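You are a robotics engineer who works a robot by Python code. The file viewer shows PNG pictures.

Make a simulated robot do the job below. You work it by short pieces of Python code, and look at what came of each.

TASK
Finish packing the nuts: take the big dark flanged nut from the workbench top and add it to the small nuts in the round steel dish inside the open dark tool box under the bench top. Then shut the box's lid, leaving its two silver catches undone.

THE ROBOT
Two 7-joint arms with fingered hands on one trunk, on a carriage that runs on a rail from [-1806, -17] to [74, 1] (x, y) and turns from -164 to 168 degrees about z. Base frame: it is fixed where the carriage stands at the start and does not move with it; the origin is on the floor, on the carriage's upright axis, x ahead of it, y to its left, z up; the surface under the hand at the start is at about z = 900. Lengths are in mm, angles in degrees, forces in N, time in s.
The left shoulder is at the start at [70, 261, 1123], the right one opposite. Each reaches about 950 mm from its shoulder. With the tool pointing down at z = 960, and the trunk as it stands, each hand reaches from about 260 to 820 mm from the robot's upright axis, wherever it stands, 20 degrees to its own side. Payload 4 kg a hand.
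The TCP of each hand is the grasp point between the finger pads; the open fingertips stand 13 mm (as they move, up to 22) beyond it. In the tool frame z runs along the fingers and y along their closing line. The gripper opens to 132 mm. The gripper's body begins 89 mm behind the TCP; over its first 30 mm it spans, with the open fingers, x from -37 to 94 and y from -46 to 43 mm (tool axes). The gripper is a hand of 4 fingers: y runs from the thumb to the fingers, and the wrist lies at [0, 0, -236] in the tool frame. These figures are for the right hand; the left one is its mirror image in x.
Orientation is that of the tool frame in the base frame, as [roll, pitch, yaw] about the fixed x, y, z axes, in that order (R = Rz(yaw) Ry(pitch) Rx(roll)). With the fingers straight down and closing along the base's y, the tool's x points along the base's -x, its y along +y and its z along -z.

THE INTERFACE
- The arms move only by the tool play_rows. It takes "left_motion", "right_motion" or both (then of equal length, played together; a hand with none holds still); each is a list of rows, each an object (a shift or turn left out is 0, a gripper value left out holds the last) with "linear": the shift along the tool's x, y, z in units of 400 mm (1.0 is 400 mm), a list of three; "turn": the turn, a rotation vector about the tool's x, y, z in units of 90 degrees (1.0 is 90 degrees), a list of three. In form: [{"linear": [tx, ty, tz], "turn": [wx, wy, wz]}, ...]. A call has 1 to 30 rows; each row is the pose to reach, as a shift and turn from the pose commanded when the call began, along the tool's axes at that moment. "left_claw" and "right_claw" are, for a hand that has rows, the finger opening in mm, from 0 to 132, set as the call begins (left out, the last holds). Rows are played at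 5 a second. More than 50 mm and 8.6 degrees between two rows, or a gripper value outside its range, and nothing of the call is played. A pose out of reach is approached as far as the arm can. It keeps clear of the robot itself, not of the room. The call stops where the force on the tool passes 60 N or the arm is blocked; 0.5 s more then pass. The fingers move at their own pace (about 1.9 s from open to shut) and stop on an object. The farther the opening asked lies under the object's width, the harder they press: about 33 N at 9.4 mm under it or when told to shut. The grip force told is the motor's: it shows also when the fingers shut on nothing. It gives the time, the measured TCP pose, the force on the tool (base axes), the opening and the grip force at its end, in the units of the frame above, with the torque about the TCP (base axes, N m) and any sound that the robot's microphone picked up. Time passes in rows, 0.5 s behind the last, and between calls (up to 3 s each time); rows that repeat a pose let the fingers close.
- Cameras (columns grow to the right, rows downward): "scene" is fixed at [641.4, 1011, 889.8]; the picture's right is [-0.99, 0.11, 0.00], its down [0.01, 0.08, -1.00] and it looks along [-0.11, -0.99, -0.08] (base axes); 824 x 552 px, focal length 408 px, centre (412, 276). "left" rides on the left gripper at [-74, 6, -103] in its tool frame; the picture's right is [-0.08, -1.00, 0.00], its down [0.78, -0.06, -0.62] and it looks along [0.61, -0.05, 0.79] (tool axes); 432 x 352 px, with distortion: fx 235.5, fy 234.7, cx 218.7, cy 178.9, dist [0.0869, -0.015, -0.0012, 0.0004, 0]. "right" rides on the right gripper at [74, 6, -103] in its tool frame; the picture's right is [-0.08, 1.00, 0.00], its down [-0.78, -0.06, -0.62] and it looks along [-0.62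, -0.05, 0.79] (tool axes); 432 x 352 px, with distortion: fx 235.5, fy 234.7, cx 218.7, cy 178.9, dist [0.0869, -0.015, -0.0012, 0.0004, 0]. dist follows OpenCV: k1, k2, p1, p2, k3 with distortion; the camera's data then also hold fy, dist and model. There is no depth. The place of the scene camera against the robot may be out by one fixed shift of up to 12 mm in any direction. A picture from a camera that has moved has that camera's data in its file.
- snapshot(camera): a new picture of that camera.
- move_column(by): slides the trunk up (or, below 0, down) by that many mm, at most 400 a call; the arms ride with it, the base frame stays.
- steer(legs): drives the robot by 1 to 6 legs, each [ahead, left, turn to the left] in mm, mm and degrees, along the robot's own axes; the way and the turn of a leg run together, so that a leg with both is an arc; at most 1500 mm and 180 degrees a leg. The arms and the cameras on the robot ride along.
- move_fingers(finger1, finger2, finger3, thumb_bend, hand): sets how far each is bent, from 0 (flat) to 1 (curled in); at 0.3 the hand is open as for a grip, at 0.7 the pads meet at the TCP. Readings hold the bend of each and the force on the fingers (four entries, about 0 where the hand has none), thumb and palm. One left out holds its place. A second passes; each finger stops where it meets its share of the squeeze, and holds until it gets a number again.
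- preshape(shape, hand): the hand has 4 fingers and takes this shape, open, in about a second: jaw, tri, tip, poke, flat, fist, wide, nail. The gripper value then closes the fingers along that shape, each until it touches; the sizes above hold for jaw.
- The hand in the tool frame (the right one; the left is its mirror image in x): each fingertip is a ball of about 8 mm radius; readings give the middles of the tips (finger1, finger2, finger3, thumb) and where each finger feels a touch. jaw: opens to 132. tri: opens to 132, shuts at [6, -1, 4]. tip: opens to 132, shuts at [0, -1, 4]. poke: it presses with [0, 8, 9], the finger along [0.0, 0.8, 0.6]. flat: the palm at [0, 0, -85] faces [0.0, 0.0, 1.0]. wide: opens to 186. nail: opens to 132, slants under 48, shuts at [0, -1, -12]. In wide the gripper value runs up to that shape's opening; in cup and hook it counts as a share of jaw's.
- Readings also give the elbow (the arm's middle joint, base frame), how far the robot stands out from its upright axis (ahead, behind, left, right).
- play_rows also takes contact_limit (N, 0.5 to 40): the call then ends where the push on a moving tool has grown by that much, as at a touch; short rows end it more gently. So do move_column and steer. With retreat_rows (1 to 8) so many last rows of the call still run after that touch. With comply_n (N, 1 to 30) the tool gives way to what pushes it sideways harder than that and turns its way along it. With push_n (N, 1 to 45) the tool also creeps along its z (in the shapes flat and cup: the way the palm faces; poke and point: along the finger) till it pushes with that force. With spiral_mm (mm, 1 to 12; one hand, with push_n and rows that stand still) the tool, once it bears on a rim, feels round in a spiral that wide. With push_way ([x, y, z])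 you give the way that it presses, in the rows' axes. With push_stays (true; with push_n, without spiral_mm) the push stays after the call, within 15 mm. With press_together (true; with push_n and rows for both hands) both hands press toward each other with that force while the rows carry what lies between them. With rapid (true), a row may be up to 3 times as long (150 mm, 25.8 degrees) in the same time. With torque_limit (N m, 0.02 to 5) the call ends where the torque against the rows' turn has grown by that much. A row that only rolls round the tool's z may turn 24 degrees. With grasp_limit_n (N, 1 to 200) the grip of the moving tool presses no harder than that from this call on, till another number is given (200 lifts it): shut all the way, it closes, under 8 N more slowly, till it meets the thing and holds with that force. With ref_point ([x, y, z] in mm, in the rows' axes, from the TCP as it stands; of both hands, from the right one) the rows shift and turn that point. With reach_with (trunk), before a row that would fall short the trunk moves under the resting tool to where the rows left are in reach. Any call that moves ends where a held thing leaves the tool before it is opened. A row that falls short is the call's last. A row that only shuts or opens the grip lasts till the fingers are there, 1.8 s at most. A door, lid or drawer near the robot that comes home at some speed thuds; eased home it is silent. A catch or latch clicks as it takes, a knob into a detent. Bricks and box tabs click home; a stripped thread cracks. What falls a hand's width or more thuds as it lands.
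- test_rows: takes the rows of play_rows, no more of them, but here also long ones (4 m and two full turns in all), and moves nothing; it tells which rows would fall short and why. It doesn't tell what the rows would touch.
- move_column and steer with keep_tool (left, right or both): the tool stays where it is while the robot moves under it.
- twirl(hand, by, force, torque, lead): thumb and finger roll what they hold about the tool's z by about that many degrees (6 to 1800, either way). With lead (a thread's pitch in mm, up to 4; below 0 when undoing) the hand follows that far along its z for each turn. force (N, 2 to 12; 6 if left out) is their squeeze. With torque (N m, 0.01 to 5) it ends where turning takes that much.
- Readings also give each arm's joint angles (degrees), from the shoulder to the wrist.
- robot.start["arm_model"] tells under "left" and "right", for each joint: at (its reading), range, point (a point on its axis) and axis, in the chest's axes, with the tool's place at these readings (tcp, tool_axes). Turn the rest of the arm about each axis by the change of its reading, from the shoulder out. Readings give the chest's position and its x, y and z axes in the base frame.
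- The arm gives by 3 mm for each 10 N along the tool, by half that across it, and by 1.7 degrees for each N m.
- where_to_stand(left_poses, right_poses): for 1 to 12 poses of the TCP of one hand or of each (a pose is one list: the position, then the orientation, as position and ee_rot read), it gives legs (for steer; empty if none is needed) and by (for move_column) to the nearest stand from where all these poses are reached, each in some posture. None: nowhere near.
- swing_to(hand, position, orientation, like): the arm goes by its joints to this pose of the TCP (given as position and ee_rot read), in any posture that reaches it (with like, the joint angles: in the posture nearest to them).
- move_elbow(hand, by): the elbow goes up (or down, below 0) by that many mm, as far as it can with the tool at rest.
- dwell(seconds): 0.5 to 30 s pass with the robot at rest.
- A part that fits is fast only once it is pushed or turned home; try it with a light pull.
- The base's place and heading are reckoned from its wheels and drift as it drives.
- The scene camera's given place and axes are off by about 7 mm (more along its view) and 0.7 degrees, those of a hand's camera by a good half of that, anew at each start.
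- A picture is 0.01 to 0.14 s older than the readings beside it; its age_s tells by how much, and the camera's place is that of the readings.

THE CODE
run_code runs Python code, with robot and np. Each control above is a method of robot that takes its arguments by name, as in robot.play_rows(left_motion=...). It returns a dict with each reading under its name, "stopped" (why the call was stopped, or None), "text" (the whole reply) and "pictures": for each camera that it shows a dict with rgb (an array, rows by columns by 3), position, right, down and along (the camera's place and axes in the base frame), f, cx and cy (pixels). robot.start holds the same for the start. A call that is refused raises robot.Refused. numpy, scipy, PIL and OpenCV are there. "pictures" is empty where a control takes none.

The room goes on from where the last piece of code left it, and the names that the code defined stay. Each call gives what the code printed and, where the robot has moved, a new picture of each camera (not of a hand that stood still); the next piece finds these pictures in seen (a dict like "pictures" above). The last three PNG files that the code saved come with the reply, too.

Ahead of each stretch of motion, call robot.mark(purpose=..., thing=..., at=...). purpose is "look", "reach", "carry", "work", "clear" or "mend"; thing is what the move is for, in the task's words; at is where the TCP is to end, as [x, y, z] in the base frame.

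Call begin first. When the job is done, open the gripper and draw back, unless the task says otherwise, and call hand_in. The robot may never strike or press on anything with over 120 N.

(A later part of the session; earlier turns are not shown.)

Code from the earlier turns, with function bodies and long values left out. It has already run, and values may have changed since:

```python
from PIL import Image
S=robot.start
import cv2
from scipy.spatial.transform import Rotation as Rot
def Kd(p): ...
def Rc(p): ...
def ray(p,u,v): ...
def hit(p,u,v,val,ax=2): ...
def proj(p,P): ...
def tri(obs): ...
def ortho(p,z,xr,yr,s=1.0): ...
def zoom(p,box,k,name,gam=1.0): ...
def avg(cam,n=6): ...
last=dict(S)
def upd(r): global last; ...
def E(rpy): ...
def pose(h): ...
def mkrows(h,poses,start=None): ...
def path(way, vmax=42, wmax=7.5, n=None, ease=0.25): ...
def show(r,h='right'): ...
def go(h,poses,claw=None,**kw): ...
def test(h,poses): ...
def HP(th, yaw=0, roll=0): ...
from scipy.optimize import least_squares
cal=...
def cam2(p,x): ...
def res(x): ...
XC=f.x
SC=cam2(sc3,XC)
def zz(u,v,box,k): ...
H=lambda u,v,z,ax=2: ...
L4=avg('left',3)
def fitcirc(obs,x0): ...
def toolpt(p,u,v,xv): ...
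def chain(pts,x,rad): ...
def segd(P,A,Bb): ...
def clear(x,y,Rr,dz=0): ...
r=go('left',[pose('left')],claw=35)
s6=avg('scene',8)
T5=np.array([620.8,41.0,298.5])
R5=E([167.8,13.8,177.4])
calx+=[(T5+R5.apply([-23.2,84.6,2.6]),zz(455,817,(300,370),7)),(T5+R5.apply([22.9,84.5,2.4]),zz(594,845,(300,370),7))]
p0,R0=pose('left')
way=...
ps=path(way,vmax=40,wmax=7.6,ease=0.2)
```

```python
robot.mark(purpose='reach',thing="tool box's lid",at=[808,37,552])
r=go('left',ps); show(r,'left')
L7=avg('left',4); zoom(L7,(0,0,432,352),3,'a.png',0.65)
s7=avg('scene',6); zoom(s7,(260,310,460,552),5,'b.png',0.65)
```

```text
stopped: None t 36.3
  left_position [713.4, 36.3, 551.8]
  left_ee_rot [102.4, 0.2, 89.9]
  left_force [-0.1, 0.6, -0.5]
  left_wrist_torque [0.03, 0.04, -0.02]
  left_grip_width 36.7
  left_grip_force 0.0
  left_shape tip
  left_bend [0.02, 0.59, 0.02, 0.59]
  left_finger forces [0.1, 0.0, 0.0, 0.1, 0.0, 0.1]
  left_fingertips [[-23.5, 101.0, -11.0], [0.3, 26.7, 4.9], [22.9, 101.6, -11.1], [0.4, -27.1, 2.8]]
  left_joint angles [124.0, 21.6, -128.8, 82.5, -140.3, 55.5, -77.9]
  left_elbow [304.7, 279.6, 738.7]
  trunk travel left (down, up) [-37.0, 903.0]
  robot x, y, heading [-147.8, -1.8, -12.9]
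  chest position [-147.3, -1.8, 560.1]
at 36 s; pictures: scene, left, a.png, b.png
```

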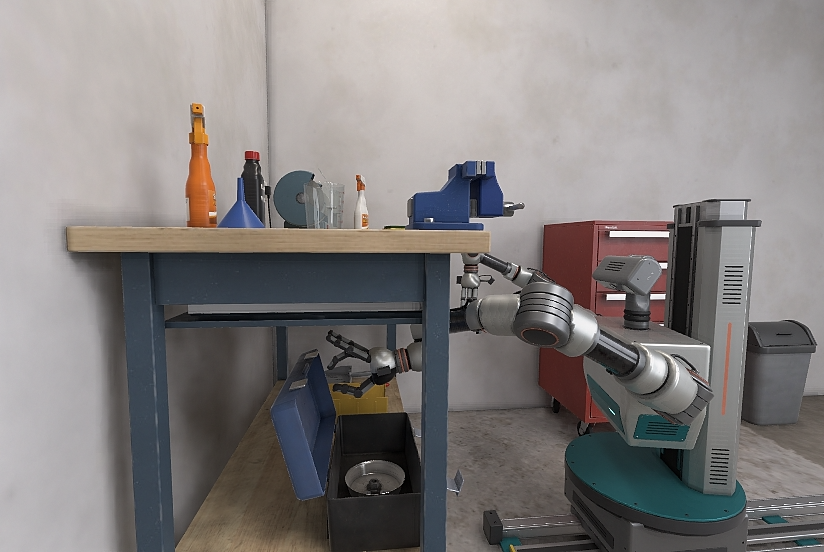

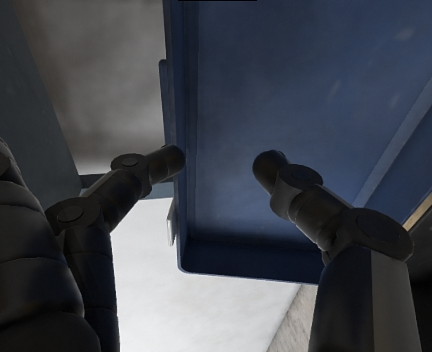

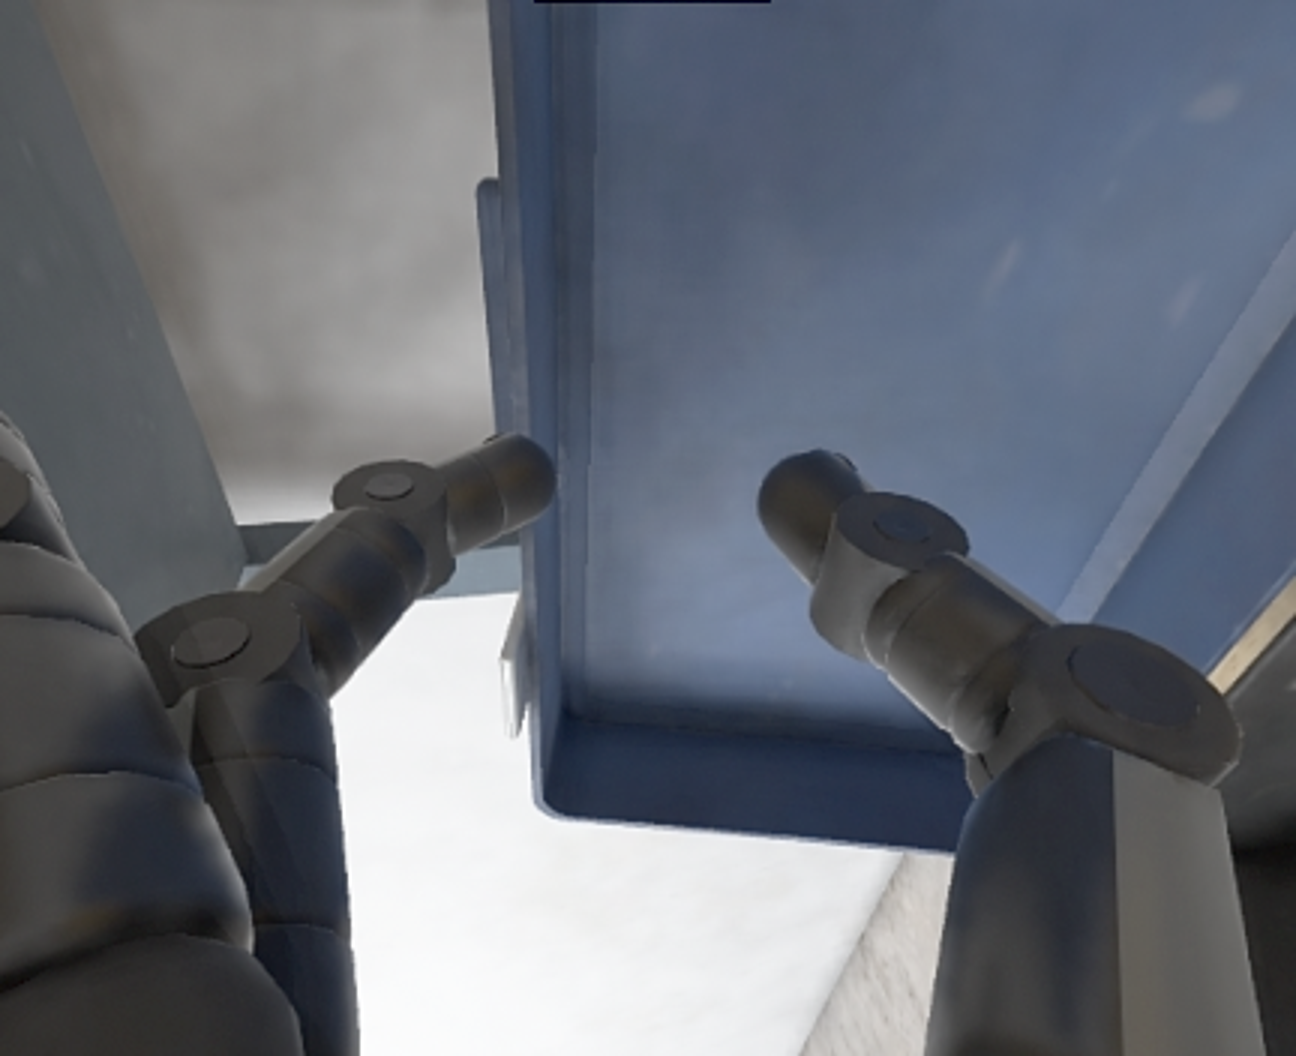

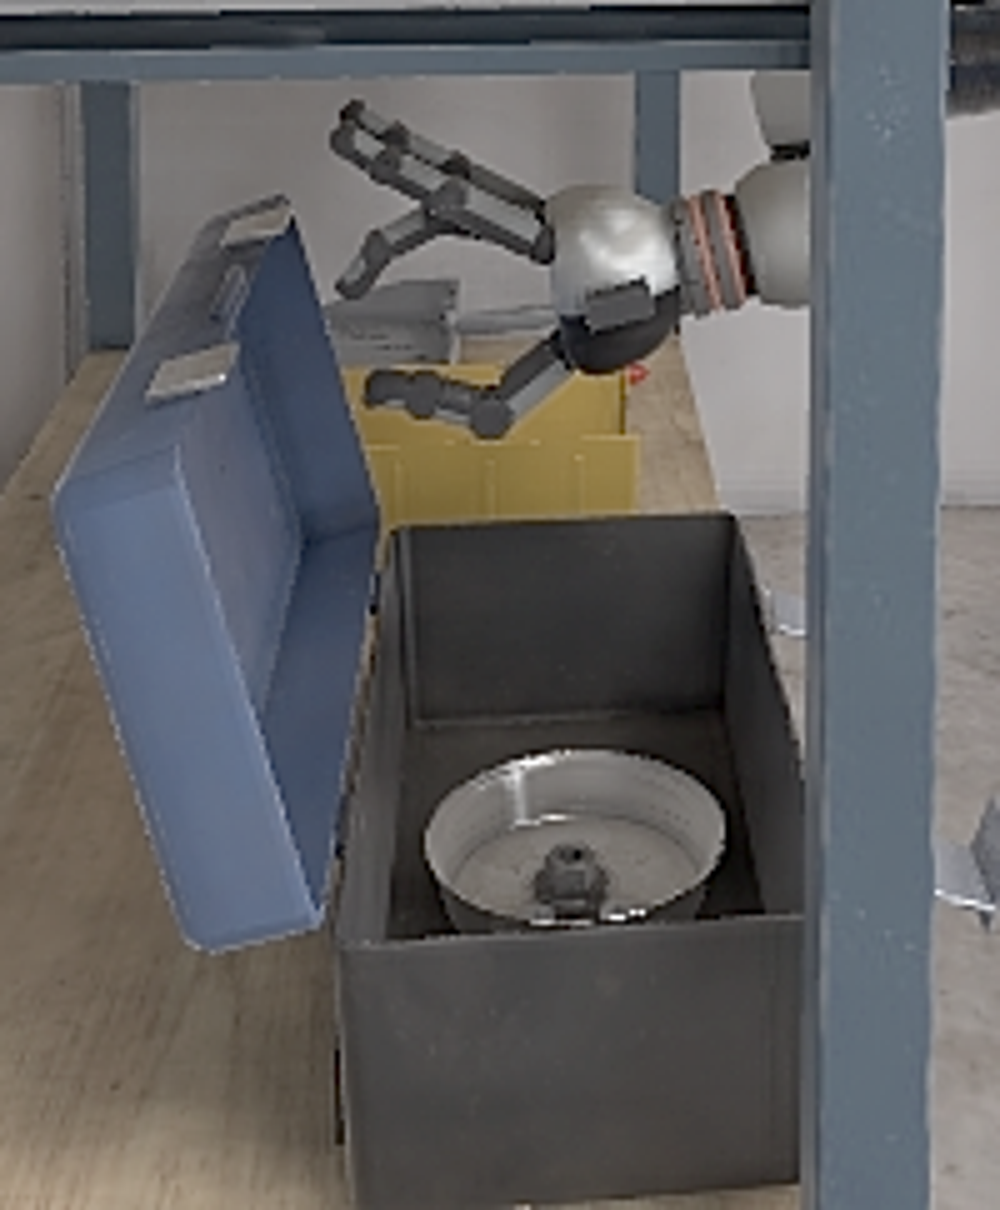

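```python
AM=S['arm_model']['left']
def chest():
    return np.array(last['chest position'],float),np.array(last['chest axes'],float).T
def fk(q):
    Rr=np.eye(3); t=np.zeros(3); pts=[];axs=[]
    for i in range(7):
        p=np.array(AM['point'][i]);a=np.array(AM['axis'][i]);a=a/np.linalg.norm(a)
        pts.append(Rr@p+t);axs.append(Rr@a)
        Ri=Rot.from_rotvec(a*np.radians(q[i]-AM['at'][i])).as_matrix()
        t=Rr@(p-Ri@p)+t; Rr=Rr@Ri
    c,C=chest()
    return c+C@(Rr@np.array(AM['tcp'])+t),C@Rr@np.array(AM['tool_axes']).T,c+np.array(pts)@C.T,np.array(axs)@C.T
q=last['left_joint angles']; Tq,Rq,pts,axs=fk(q)
print(Tq,pose('left')[0],np.round(Rq-pose('left')[1].as_matrix(),2).tolist()); print(pts); print(np.round(axs,2).tolist())
# refine scene camera
T7,R7=pose('left'); ft=last['left_fingertips']; B7=(260,310)
calx2=calx+[(T7+R7.apply(ft[0]),zz(353,111,B7,5)),(T7+R7.apply(ft[2]),zz(343,140,B7,5)),(T7+R7.apply(ft[1]),zz(347,285,B7,5)),(T7+R7.apply(ft[3]),zz(380,391,B7,5))]
print([proj(SC,P)[0]-uv for P,uv in calx2])
print('drawer corner',tri([(L7,*zz(248,563,(0,0),3)),(SC,166,327.5)]))
print('lid corner rim',tri([(L7,*zz(541,812,(0,0),3)),(SC,*zz(467,835,(262,340),14))]))
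print('keeper near',tri([(L7,*zz(514,738,(0,0),3)),(SC,*zz(600,637,(262,340),14))]))
print('keeper far',tri([(L7,*zz(505,655,(0,0),3)),(SC,*zz(643,542,(262,340),14))]))
print('rib far',tri([(L7,*zz(479,182,(0,0),3)),(SC,*zz(645,325,(262,340),14))]))
zoom(s7,(380,280,560,400),7,'a.png',0.65)
```

```text
[715.   36.3 552.5] [713.4  36.3 551.8] [[-0.0, -0.0, 0.0], [0.0, -0.0, 0.0], [0.0, 0.0, 0.0]]
[[-37.  165.7 560.1]
 [-20.7 236.9 560.1]
 [ 72.5 257.8 618.3]
 [302.8 280.1 742.6]
 [381.6 204.  729.8]
 [484.2  36.3 603.2]
 [537.9  36.3 591.4]]
[[-0.22, -0.97, 0.0], [-0.55, 0.13, 0.83], [-0.83, -0.19, -0.52], [0.37, 0.51, -0.78], [-0.52, 0.81, 0.29], [0.21, -0.21, 0.96], [-0.98, 0.0, 0.21]]
[array([-0.5,  1.3]), array([-0.7,  1.1]), array([1. , 1.7]), array([1.3, 0.3]), array([1.7, 0.1]), array([ 1. , -0.4])]
drawer corner (array([989.3, 262.5, 726.8]), [array([0.3, 0. ]), array([ 0.1, -0.2])])
lid corner rim (array([775.3, 228.9, 573.2]), [array([-1.3, -0.6]), array([0.4, 0.8])])
keeper near (array([766.7, 168.6, 580.5]), [array([-0.1, -0. ]), array([0. , 0.1])])
keeper far (array([766.3, 127.1, 581.1]), [array([0.5, 0.1]), array([-0. , -0.2])])
rib far (array([783.5,   0.4, 577.6]), [array([1.8, 0.7]), array([-0. , -0.4])])
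at 36 s; pictures: a.png
```

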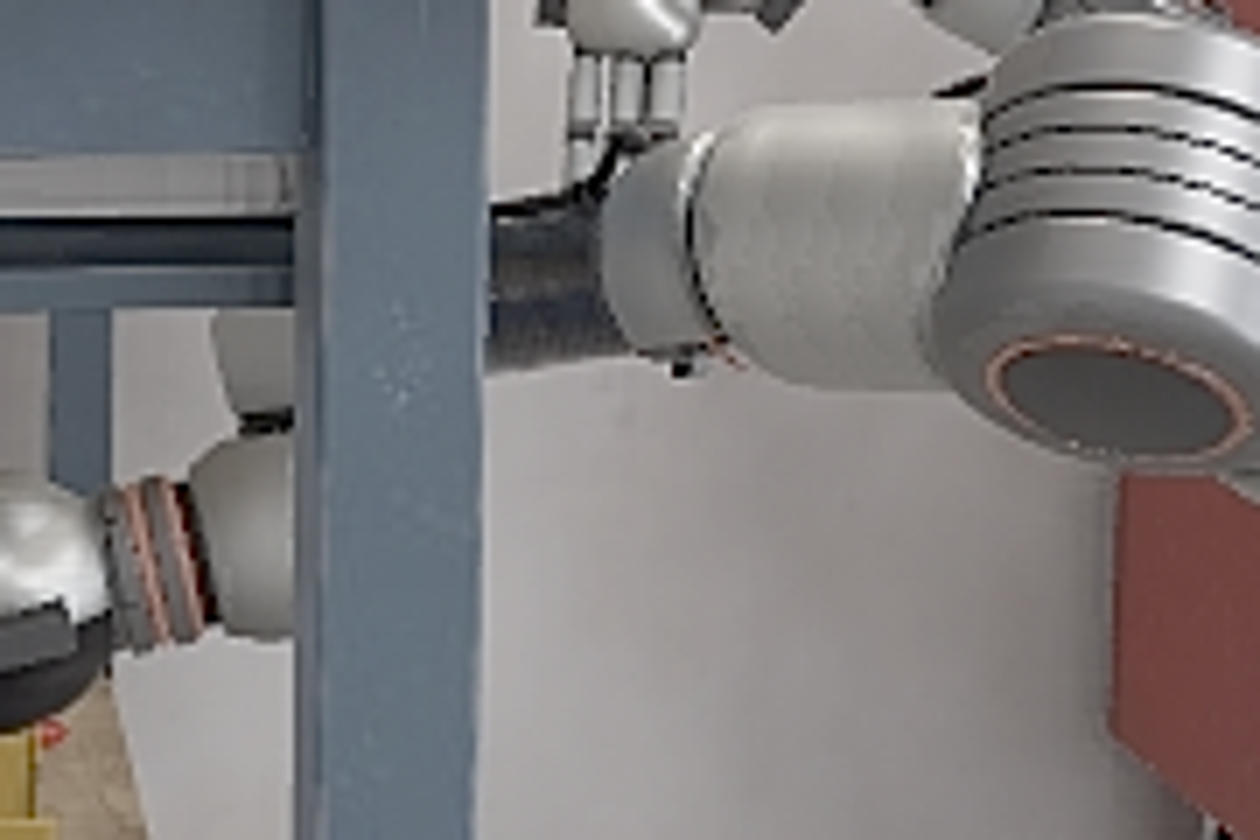

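```python
cal=cal+calx2+calx2
f=least_squares(res,XC); XC=f.x; print(XC); SC=cam2(s7,XC)
zoom(SC,(262,380,362,520),8,'b.png',0.6)
print('lid corner rim',tri([(L7,*zz(538,815,(0,0),3)),(SC,*zz(466,838,(262,340),14))]))
print('keeper near',tri([(L7,*zz(514,738,(0,0),3)),(SC,*zz(600,637,(262,340),14))]))
print('rib far',tri([(L7,*zz(479,182,(0,0),3)),(SC,*zz(645,325,(262,340),14))]))
def lidpt(Hh,al,u,w,y):
    a=np.radians(al); return np.array([Hh[0]-u*np.cos(a)+w*np.sin(a),y,Hh[1]+u*np.sin(a)+w*np.cos(a)])
def overlay(p,segs,box,k,name,gam=0.6):
    a=(255*(p['rgb']/255.)**gam).astype(np.uint8)
    im=np.array(Image.fromarray(a).crop(box).resize((int((box[2]-box[0])*k),int((box[3]-box[1])*k)),Image.BICUBIC))
    for A,Bb,c in segs:
        uv=proj(p,np.linspace(A,Bb,30)); uv=uv[uv[:,0]>-1000]
        uv=((uv+0.5-box[:2])*k).astype(np.int32)
        if len(uv)>1: cv2.polylines(im,[uv],False,c,1)
    Image.fromarray(im).save(name)
def model(Hh,al,u0=6,u1=209,w0=-3,w1=49,y0=-154,y1=229,zr=367,xf=515,xr=718):
    sg=[]
    for y in(y0,y1):
        c=[lidpt(Hh,al,u,w,y) for u,w in[(u0,w0),(u1,w0),(u1,w1),(u0,w1)]]
        sg+=[(c[i],c[(i+1)%4],(255,0,0)) for i in range(4)]
        sg+=[(np.array([xf,y,zr]),np.array([xr,y,zr]),(0,255,0))]
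    for u,w in[(u0,w0),(u1,w0),(u1,w1),(u0,w1)]: sg+=[(lidpt(Hh,al,u,w,y0),lidpt(Hh,al,u,w,y1),(255,0,0))]
    for x in(xf,xr): sg+=[(np.array([x,y0,zr]),np.array([x,y1,zr]),(0,255,0))]
    return sg
sg=model((724,370),105)
overlay(SC,sg,(260,340,440,520),7,'a.png'); overlay(L7,sg,(0,0,432,352),3,'b.png'); overlay(L4,sg,(0,0,432,352),2,'c.png')
```

```text
[ 1.   0.5 -0.6  2.7  3.  -1.6]
lid corner rim (array([775.3, 231.4, 573.9]), [array([-0.8, -0.4]), array([0.3, 0.5])])
keeper near (array([766.5, 168.6, 580.3]), [array([0.2, 0.1]), array([-0. , -0.1])])
rib far (array([782.2,   0.2, 577.2]), [array([2.6, 1. ]), array([-0. , -0.6])])
at 36 s; pictures: a.png, b.png, c.png
```

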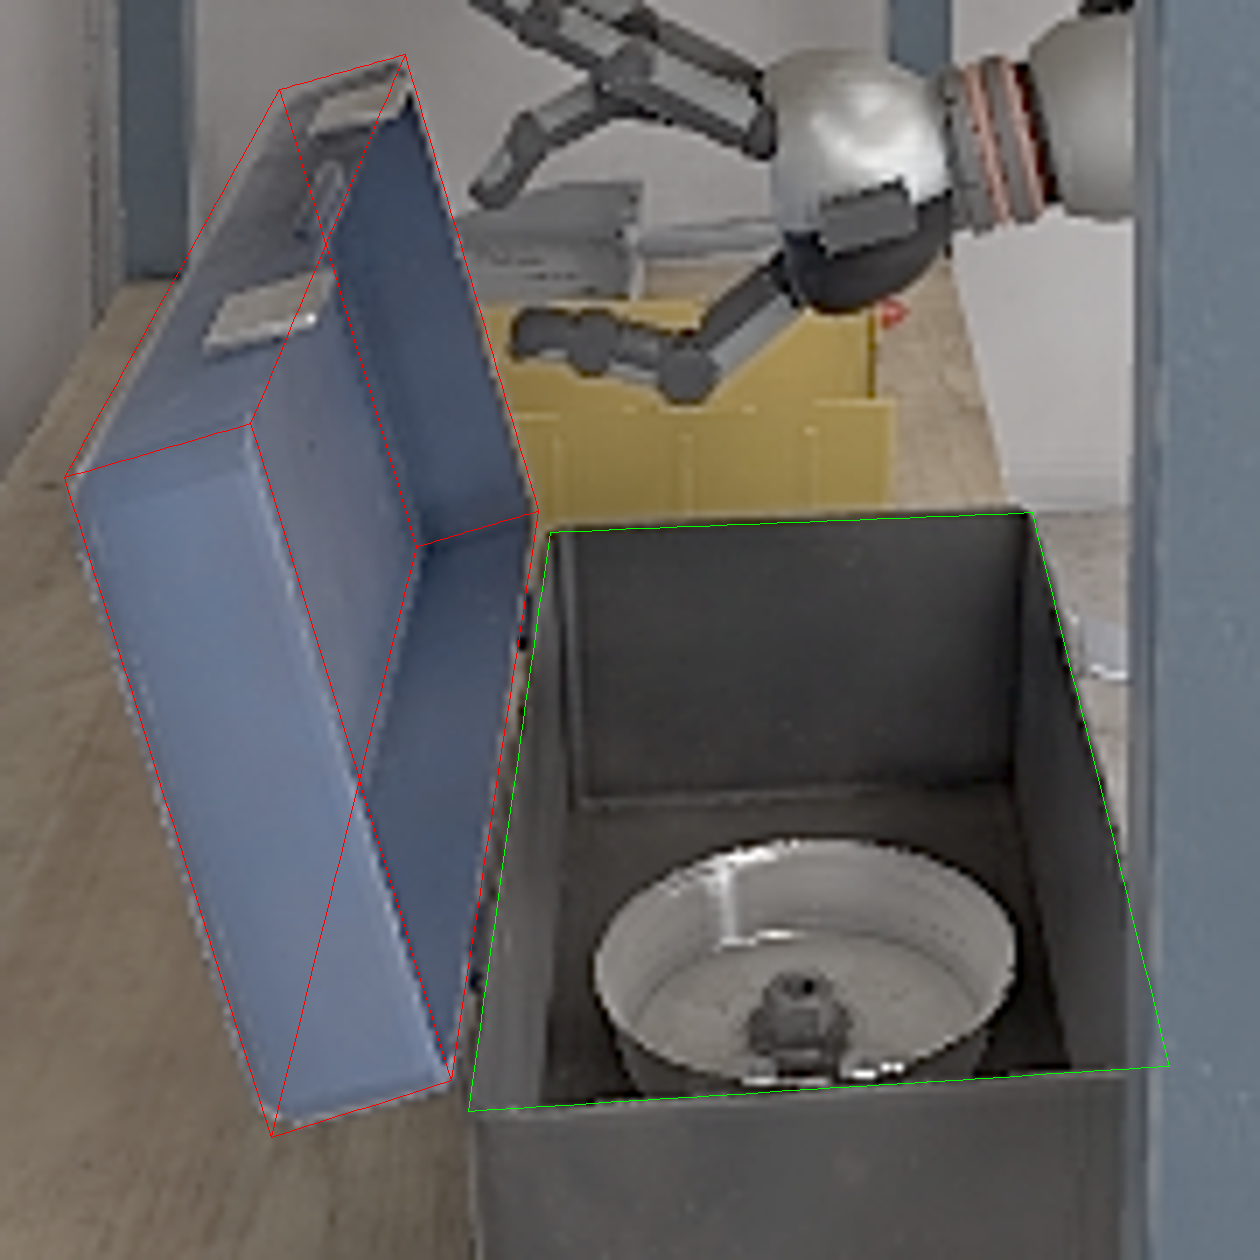

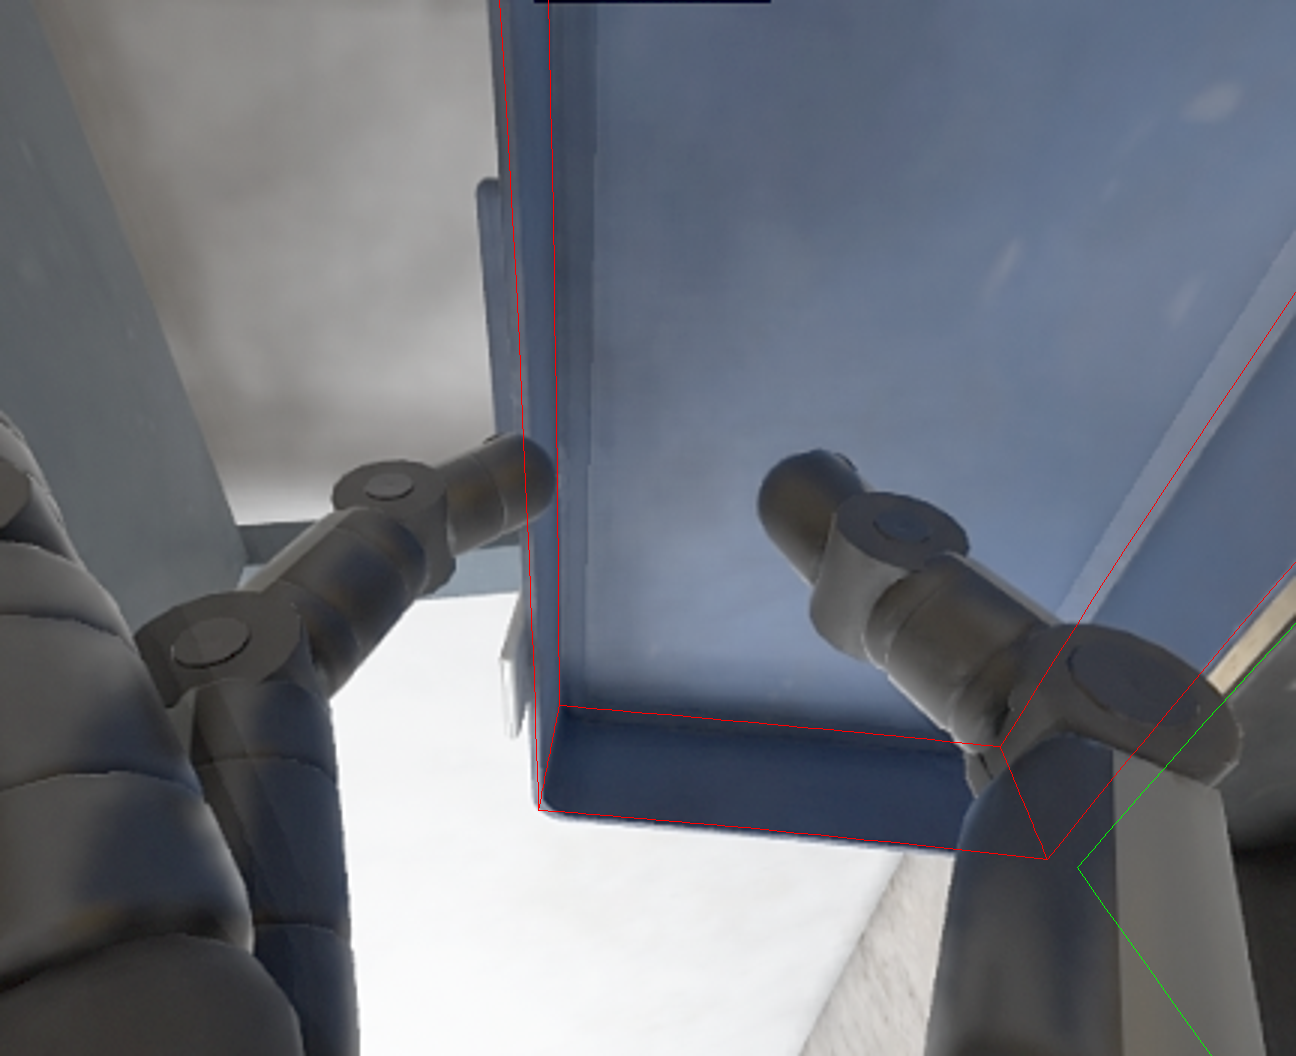

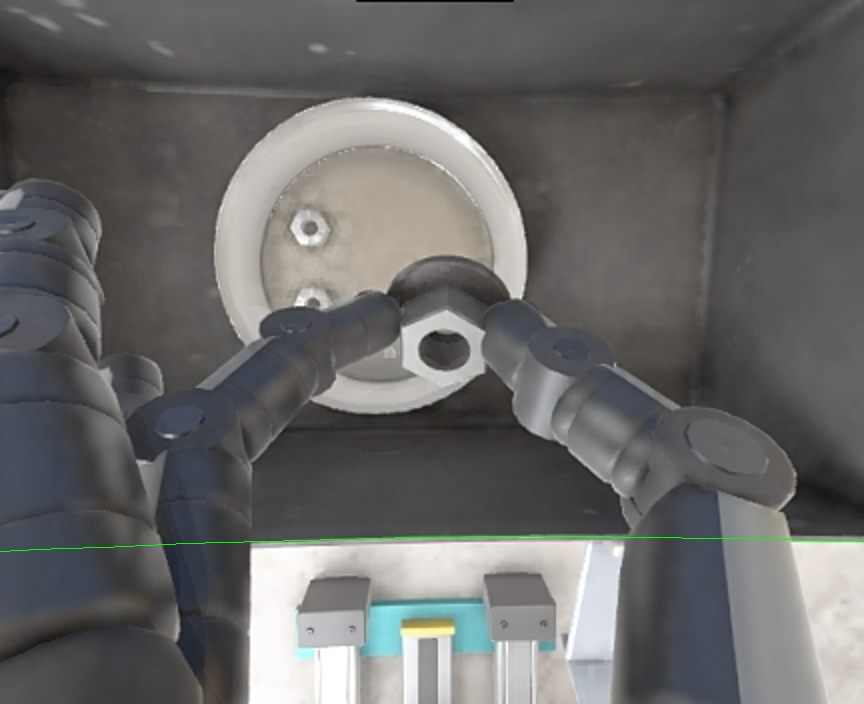

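```python
HG=(724,370)
RNG=np.array(AM['range'],float)
def jac(q):
    T,Rm,pts,axs=fk(q); return T,Rm,np.vstack([np.cross(axs,T-pts).T/300,axs.T])
def track(q,poses,W=None):
    q=np.array(q,float); out=[]
    for p,R in poses:
        for it in range(25):
            T,Rm,J=jac(q); e=np.r_[(p-T)/300,Rot.from_matrix(R.as_matrix()@Rm.T).as_rotvec()]
            if np.linalg.norm(e)<1e-4: break
            q=q+np.degrees(np.linalg.pinv(J)@e)*0.7
        out.append(q.copy())
    return out
def armtop(q):
    T,Rm,pts,axs=fk(q)
    a5=-axs[4]; s=(pts[5]-pts[4])@a5; end=pts[4]+a5*s; o=end-pts[5]; o/=np.linalg.norm(o)
    sp=[(pts[4]+a5*s*t,42 if t<0.25 else 30) for t in np.linspace(0,1,12)]+[(end+o*10,36),(pts[3],62),(pts[5],42)]
    d=[]
    for c,r in sp:
        dx=max(495-c[0],0); dz=max(727-c[2],0)
        dl=np.hypot(max(497-c[0],c[0]-545,0),max(268-c[1],0))
        d.append((np.hypot(dx,dz)-r,dl-r))
    return np.min(d,0),pts[3]
def family(q0,pz):
    # self-motion curve
    q=track(q0,[pz])[0]; fam=[q]
    for sgn in(1,-1):
        qq=q.copy(); pn=None
        for i in range(14):
            n=np.linalg.svd(jac(qq)[2])[2][-1]
            if pn is None: n=n*np.sign(n[2])*sgn
            elif n@pn<0: n=-n
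            pn=n; qq=track(qq+n*7,[pz])[0]; fam.append(qq)
    fam=[x for x in fam if (x>RNG[:,0]).all() and (x<RNG[:,1]).all()]
    return sorted(fam,key=lambda x:x[2])
def pinch(al,th,yaw=0,w=30,u=208.5,y=37):
    R=HP(th,yaw,90); return lidpt(HG,al,u,w,y)-R.apply([0,-0.5,4.5]),R
q7=np.array(last['left_joint angles']); print(armtop(q7))
for yaw in(0,-20):
    print('yaw',yaw)
    seq=path([pose('left'),pinch(105,86,yaw)])+[pinch(a,np.interp(a,[0,30,62,105],[75,85,92,86]),yaw,w=np.interp(a,[0,30,62],[25,30,30]),u=np.interp(a,[0,30,62],[212,200,208.5])) for a in range(100,-1,-5)]
    qs=track(q7,seq)
    for (p,R),q in list(zip(seq,qs))[::3]: print(p,q,*armtop(q))
    for pz,q in[(seq[-22],qs[-22]),(seq[-13],qs[-13]),(seq[-7],qs[-7]),(seq[-1],qs[-1])]:
        print(' family',pz[0]); 
        for x in family(q,pz)[::3]: print('    ',x,*armtop(x))
```

```text
(array([16.4, 89.9]), array([302.8, 280.1, 742.6]))
yaw 0
[738.4  36.5 555.4] [ 121.9   20.5 -128.8   77.9 -143.3   53.4  -77.3] [21.5 83.8] [309.5 271.4 732.3]
[785.3  37.  570.9] [ 117.4   17.5 -128.6   67.6 -151.4   49.8  -74.2] [24. 78.] [321.9 249.1 709.5]
[731.2  37.  580.9] [ 122.4   20.5 -129.1   82.8 -154.6   59.9  -69. ] [35.3 91.5] [307.9 272.3 735.1]
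[676.4  37.  576.6] [ 125.4   22.2 -129.6   95.9 -157.2   70.2  -64.3] [ 67.2 109.7] [298.4 285.4 749. ]
[625.5  37.  556.9] [ 126.6   22.8 -129.5  106.3 -157.2   78.7  -61. ] [103.9 126.4] [294.3 289.9 754.5]
[583.6  37.  524. ] [ 126.    22.7 -129.   113.5 -154.9   84.2  -58.6] [121.  137.8] [296.2 288.4 751.9]
[548.8  37.  482.8] [ 123.5   21.8 -128.6  118.5 -153.2   88.5  -55.8] [128.  130.8] [304.2 281.2 740. ]
[519.5  37.  433.8] [ 119.6   20.7 -128.3  121.6 -151.7   91.1  -53. ] [117.4 119.3] [315.7 271.4 719.7]
 family [802.5  37.  564.4]
     [ 119.9    9.5 -143.    60.9 -143.8   42.2  -66.2] [ 19.1 106. ] [314.3 204.2 723.1]
     [ 115.3   16.2 -128.3   62.  -150.1   46.4  -76.2] [22.5 75.7] [326.8 239.5 698.2]
     [ 109.1   21.4 -113.3   63.2 -156.4   49.8  -86. ] [34.  52.8] [336.9 266.6 665.5]
     [ 101.8   24.8  -97.9   64.5 -162.5   52.4  -95.7] [35.8 37.7] [344.  284.6 627.7]
 family [641.5  37.  565.5]
     [ 134.5   10.2 -145.1  102.  -151.1   70.9  -46.1] [107.5 168.1] [264.7 221.3 801.2]
     [ 128.6   19.8 -133.7  103.  -156.4   75.5  -57.7] [ 99.4 131.3] [288.7 273.5 766.9]
     [ 120.9   27.6 -121.4  104.1 -161.8   78.8  -68.9] [ 94.1 105.5] [307.3 314.2 722.2]
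 family [561.4  37.  496.9]
     [ 135.2    5.5 -145.9  115.2 -145.5   78.1  -37.2] [150.6 189.4] [257.4 192.1 806.1]
     [ 129.2   16.  -136.   116.1 -150.5   84.   -49. ] [133.9 149.3] [286.5 250.3 773. ]
     [ 121.6   24.8 -125.1  117.2 -156.1   88.7  -60.4] [123.3 127.1] [307.9 298.  727.8]
     [ 112.5   31.6 -113.2  118.3 -161.8   92.   -71.5] [118.9 113.5] [321.5 333.6 675.8]
 family [507.8  37.  396.6]
     [ 127.1    3.1 -144.7  120.2 -142.8   81.3  -32. ] [148.3 172.1] [284.7 169.2 765. ]
     [ 121.    13.7 -135.5  121.1 -147.9   87.9  -43.6] [120.7 126.7] [312.3 229.4 730. ]
     [ 113.3   22.7 -125.2  122.2 -153.6   93.1  -55.2] [109.  105.3] [329.7 280.1 683.5]
     [ 104.2   29.8 -113.9  123.3 -159.6   97.   -66.4] [122.9  97.8] [337.2 319.3 630.7]
yaw -20
[728.7  36.7 554. ] [ 123.1   22.9 -128.9   81.4 -144.    50.7  -77.5] [20.3 79.4] [305.1 288.1 736.4]
[802.8  38.5 564.4] [ 114.9   26.8 -124.5   67.3 -164.5   24.5  -72.9] [26.6 23.2] [323.4 306.7 688.8]
[749.8  38.5 579.1] [ 118.5   33.  -122.2   83.3 -167.7   34.9  -72.5] [32.8 41.3] [307.6 347.1 701.3]
[694.8  38.5 579.6] [ 120.2   38.  -120.5   97.6 -171.1   45.1  -71.5] [47.1 69.5] [295.1 378.  702.4]
[641.8  38.5 565.5] [ 120.2   41.5 -119.8  109.8 -174.4   54.9  -70.3] [93.9 96.3] [288.  398.2 696.2]
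[596.8  38.5 536.1] [ 120.6   42.8 -120.5  118.3 -172.    60.9  -71. ] [128.4 116.4] [284.1 406.6 694.8]
[561.6  38.5 496.9] [ 118.6   43.  -121.2  124.3 -171.7   66.2  -70.3] [142.7 127.8] [288.  406.9 685.2]
[528.1  38.5 451.2] [ 116.1   42.3 -122.1  128.9 -170.1   70.3  -69.7] [144.7 133.5] [295.1 401.5 674.2]
[508.   38.4 396.6] [ 111.5   40.7 -123.4  130.  -170.4   72.5  -68.3] [139.6 127.8] [307.2 390.5 653.8]
 family [802.8  38.5 564.4]
     [ 113.2   28.2 -120.7   66.9 -162.9   24.4  -78. ] [29.2 17.3] [325.2 313.7 679.6]
     [ 107.3   31.7 -108.7   66.  -158.3   24.5  -93.1] [35.6  3.3] [329.9 331.2 649.7]
     [ 100.5   34.   -95.8   65.2 -154.5   25.2 -107.5] [38.9 -4.8] [333.5 342.6 616.8]
     [  93.    34.9  -82.2   64.7 -151.7   26.5 -121.2] [46.2 -8.9] [335.9 347.6 581.6]
     [  85.2   34.3  -68.    64.4 -150.1   28.3 -134.3] [ 56.6 -12.5] [336.8 345.6 544.9]
 family [641.8  38.5 565.5]
 family [561.6  38.5 496.9]
 family [508.   38.4 396.6]
at 36 s; pictures: none, as the robot has not moved
```

```python
g=pinch(105,86)
way=[pose('left'),(np.array([762,37,570.]),HP(85,0,90)),g]
ps=path(way,vmax=22,ease=0.3); print(len(ps),test('left',ps))
robot.mark(purpose='reach',thing="tool box's lid",at=g[0].tolist())
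r=go('left',ps); show(r,'left'); print(armtop(r['left_joint angles']))
```

```text
7 every row is in reach
left fingertips at the last pose, as now bent (base frame): [[798.0, 14.0, 667.0], [809.0, 38.0, 591.0], [798.0, 60.0, 667.0], [804.0, 38.0, 538.0]]
stopped: None t 38.1
  left_position [802.4, 37.9, 563.4]
  left_ee_rot [93.7, -0.3, 90.2]
  left_force [0.5, -0.2, 0.7]
  left_wrist_torque [-0.02, 0.01, 0.05]
  left_grip_width 36.7
  left_grip_force 0.1
  left_shape tip
  left_bend [0.02, 0.59, 0.02, 0.59]
  left_finger forces [0.1, 0.0, 0.0, 0.0, 0.0, 0.0]
  left_fingertips [[-23.5, 101.0, -11.0], [0.3, 26.7, 4.9], [22.9, 101.6, -11.1], [0.4, -27.1, 2.8]]
  left_joint angles [115.0, 16.2, -127.9, 61.8, -150.4, 46.6, -76.6]
  left_elbow [326.9, 238.5, 695.5]
  trunk travel left (down, up) [-37.0, 903.0]
  robot x, y, heading [-147.8, -1.8, -12.9]
  chest position [-147.3, -1.8, 560.1]
(array([22.8, 75.5]), array([327.4, 239.3, 696.8]))
at 38 s; pictures: scene, left
```

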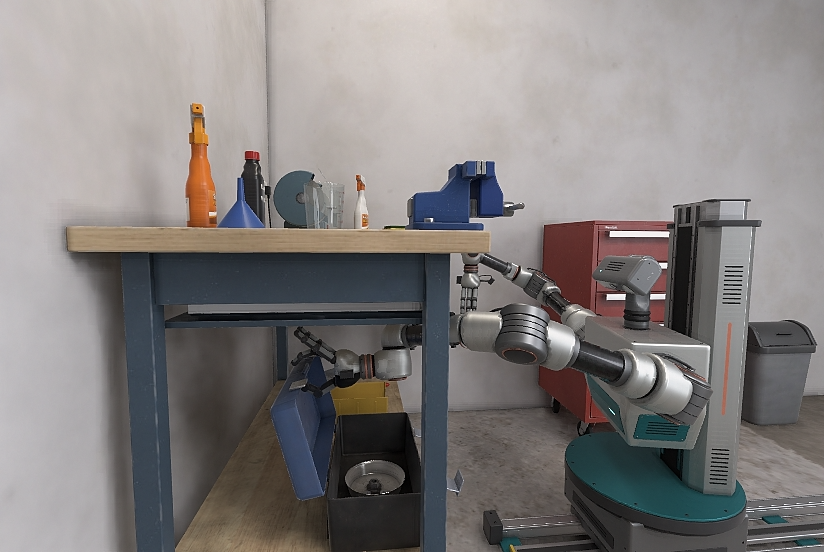

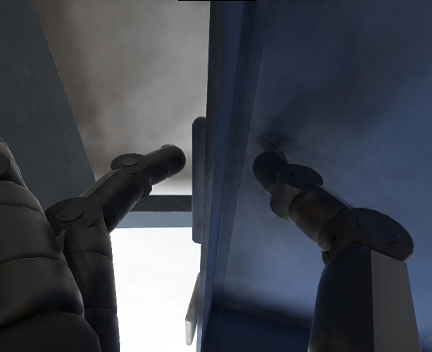

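```python
L8=avg('left',3); overlay(L8,model(HG,105),(0,0,432,352),3,'a.png')
r=go('left',[pose('left')]*3,claw=0,grasp_limit_n=8); show(r,'left')
```

```text
stopped: None t 41.3
  left_position [801.9, 37.9, 563.2]
  left_ee_rot [94.0, -0.2, 90.2]
  left_force [0.0, 1.7, 0.1]
  left_mean force [0.33, 0.07, 0.05]
  left_wrist_torque [-0.02, 0.04, 0.0]
  left_grip_width 2.5
  left_grip_force 7.7
  left_shape tip
  left_bend [0.16, 0.71, 0.16, 0.68]
  left_finger forces [0.0, 4.9, 0.0, 0.0, 9.3, 0.0]
  left_fingertips [[-22.5, 88.1, -1.7], [0.5, 4.9, 4.6], [22.4, 87.2, -0.8], [-0.1, -12.8, 4.2]]
  left_touch [None, [0.0, -0.8, 2.1], None, [-0.4, -6.2, 6.1]]
  left_joint angles [115.1, 16.3, -127.9, 61.9, -150.3, 46.7, -76.7]
  left_elbow [325.7, 243.0, 695.8]
  trunk travel left (down, up) [-37.0, 903.0]
  robot x, y, heading [-147.8, -1.8, -12.9]
  chest position [-147.0, -1.8, 560.1]
at 41 s; pictures: scene, left, a.png
```

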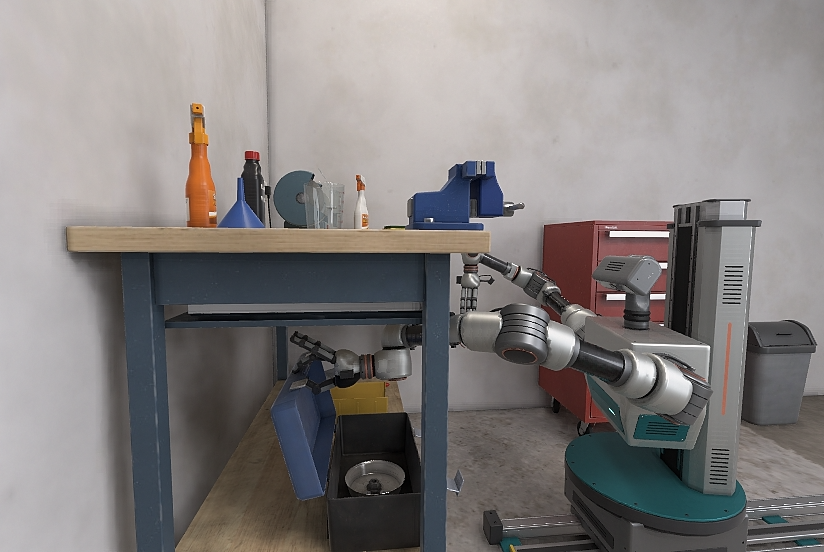

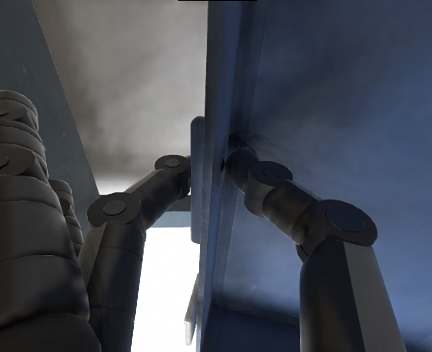

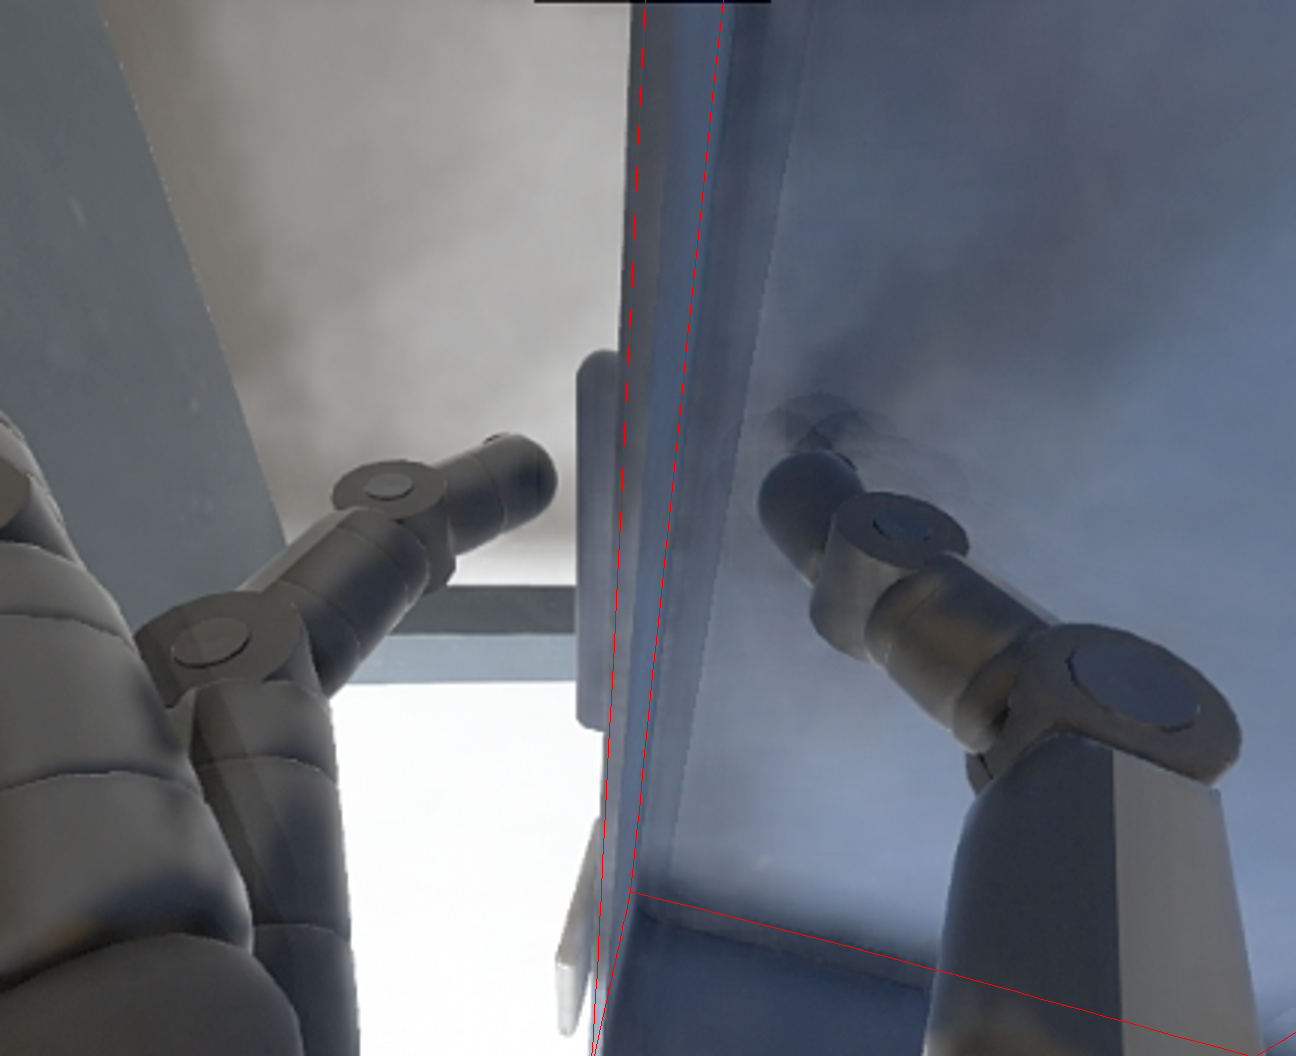

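```python
def lidcoord(P,al,Hh=HG):
    a=np.radians(al); dx=P[0]-Hh[0]; dz=P[2]-Hh[1]; return -dx*np.cos(a)+dz*np.sin(a), dx*np.sin(a)+dz*np.cos(a)
T,R=pose('left'); mid=np.array([0,-4,4.4]); u0,w0=lidcoord(T+R.apply(mid),105); print(u0,w0)
N=12; t=np.arange(1,N+1)/N; s=0.5-0.5*np.cos(np.pi*t)*0.999; s=0.6*s/s[-1]+0.4*t
ps=[]
for x in s:
    al=105-45*x; Rr=HP(86+7*x,0,90); ps.append((lidpt(HG,al,u0+2.0*x,w0,37.9)-Rr.apply(mid),Rr))
ps+=[ps[-1]]
print(test('left',ps))
robot.mark(purpose='work',thing="tool box's lid",at=[505,38,385])
r=go('left',ps); print(r['text'][:900])
L9=avg('left',3); s9=avg('scene',4); s9c=cam2(s9,XC)
overlay(L9,model(HG,60),(0,0,432,352),3,'a.png'); overlay(s9c,model(HG,60),(300,330,480,510),7,'b.png')
```

```text
203.69192935346888 30.324096403527086
every row is in reach
left fingertips at the last pose, as now bent (base frame): [[637.0, 15.0, 656.0], [647.0, 38.0, 574.0], [638.0, 61.0, 656.0], [648.0, 38.0, 556.0]]
t: 43.9
left_position: [643.4, 37.6, 568.6]
left_ee_rot: [86.8, 0.0, 89.7]
left_force: [3.0, -2.1, -7.2]
left_wrist_torque: [-0.01, -0.14, 0.02]
left_grip_width: 1.2
left_grip_force: 8.2
left_shape: tip
left_bend: [0.26, 0.72, 0.18, 0.68]
left_finger forces: [0.1, 4.5, 0.1, 0.0, 11.9, 0.1]
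left_fingertips: [[-23.1, 77.9, 4.1], [-0.1, 1.5, 3.9], [22.8, 84.1, 1.5], [-0.6, -15.5, 3.7]]
left_touch: [-, [-0.1, -2.5, 6.0], -, [0.3, -9.2, 1.7]]
left_joint angles: [126.0, 22.8, -129.7, 103.2, -160.2, 77.2, -61.1]
left_elbow: [295.2, 290.4, 750.4]
right_position: [216.2, -596.8, 604.6]
right_ee_rot: [-179.8, -0.2, 159.2]
right_force: [0.6, -0.3, 0.0]
right_wrist_torque: [0.01, 0.03, -0.02]
right_grip_width: 131.9
right_grip_force: 0.0
right_shape: jaw
right_bend: [0.3, 0.3, 0.3, 0.3]
right_finger forces: [0.1, 0.0, 0.0, 0.0, 0.0, 0.1]
right_fingertips: [[23.5, 74.3, 5.2], [0.1, 73.8, 5.1], [-22.5
at 44 s; pictures: scene, left, a.png, b.png
```

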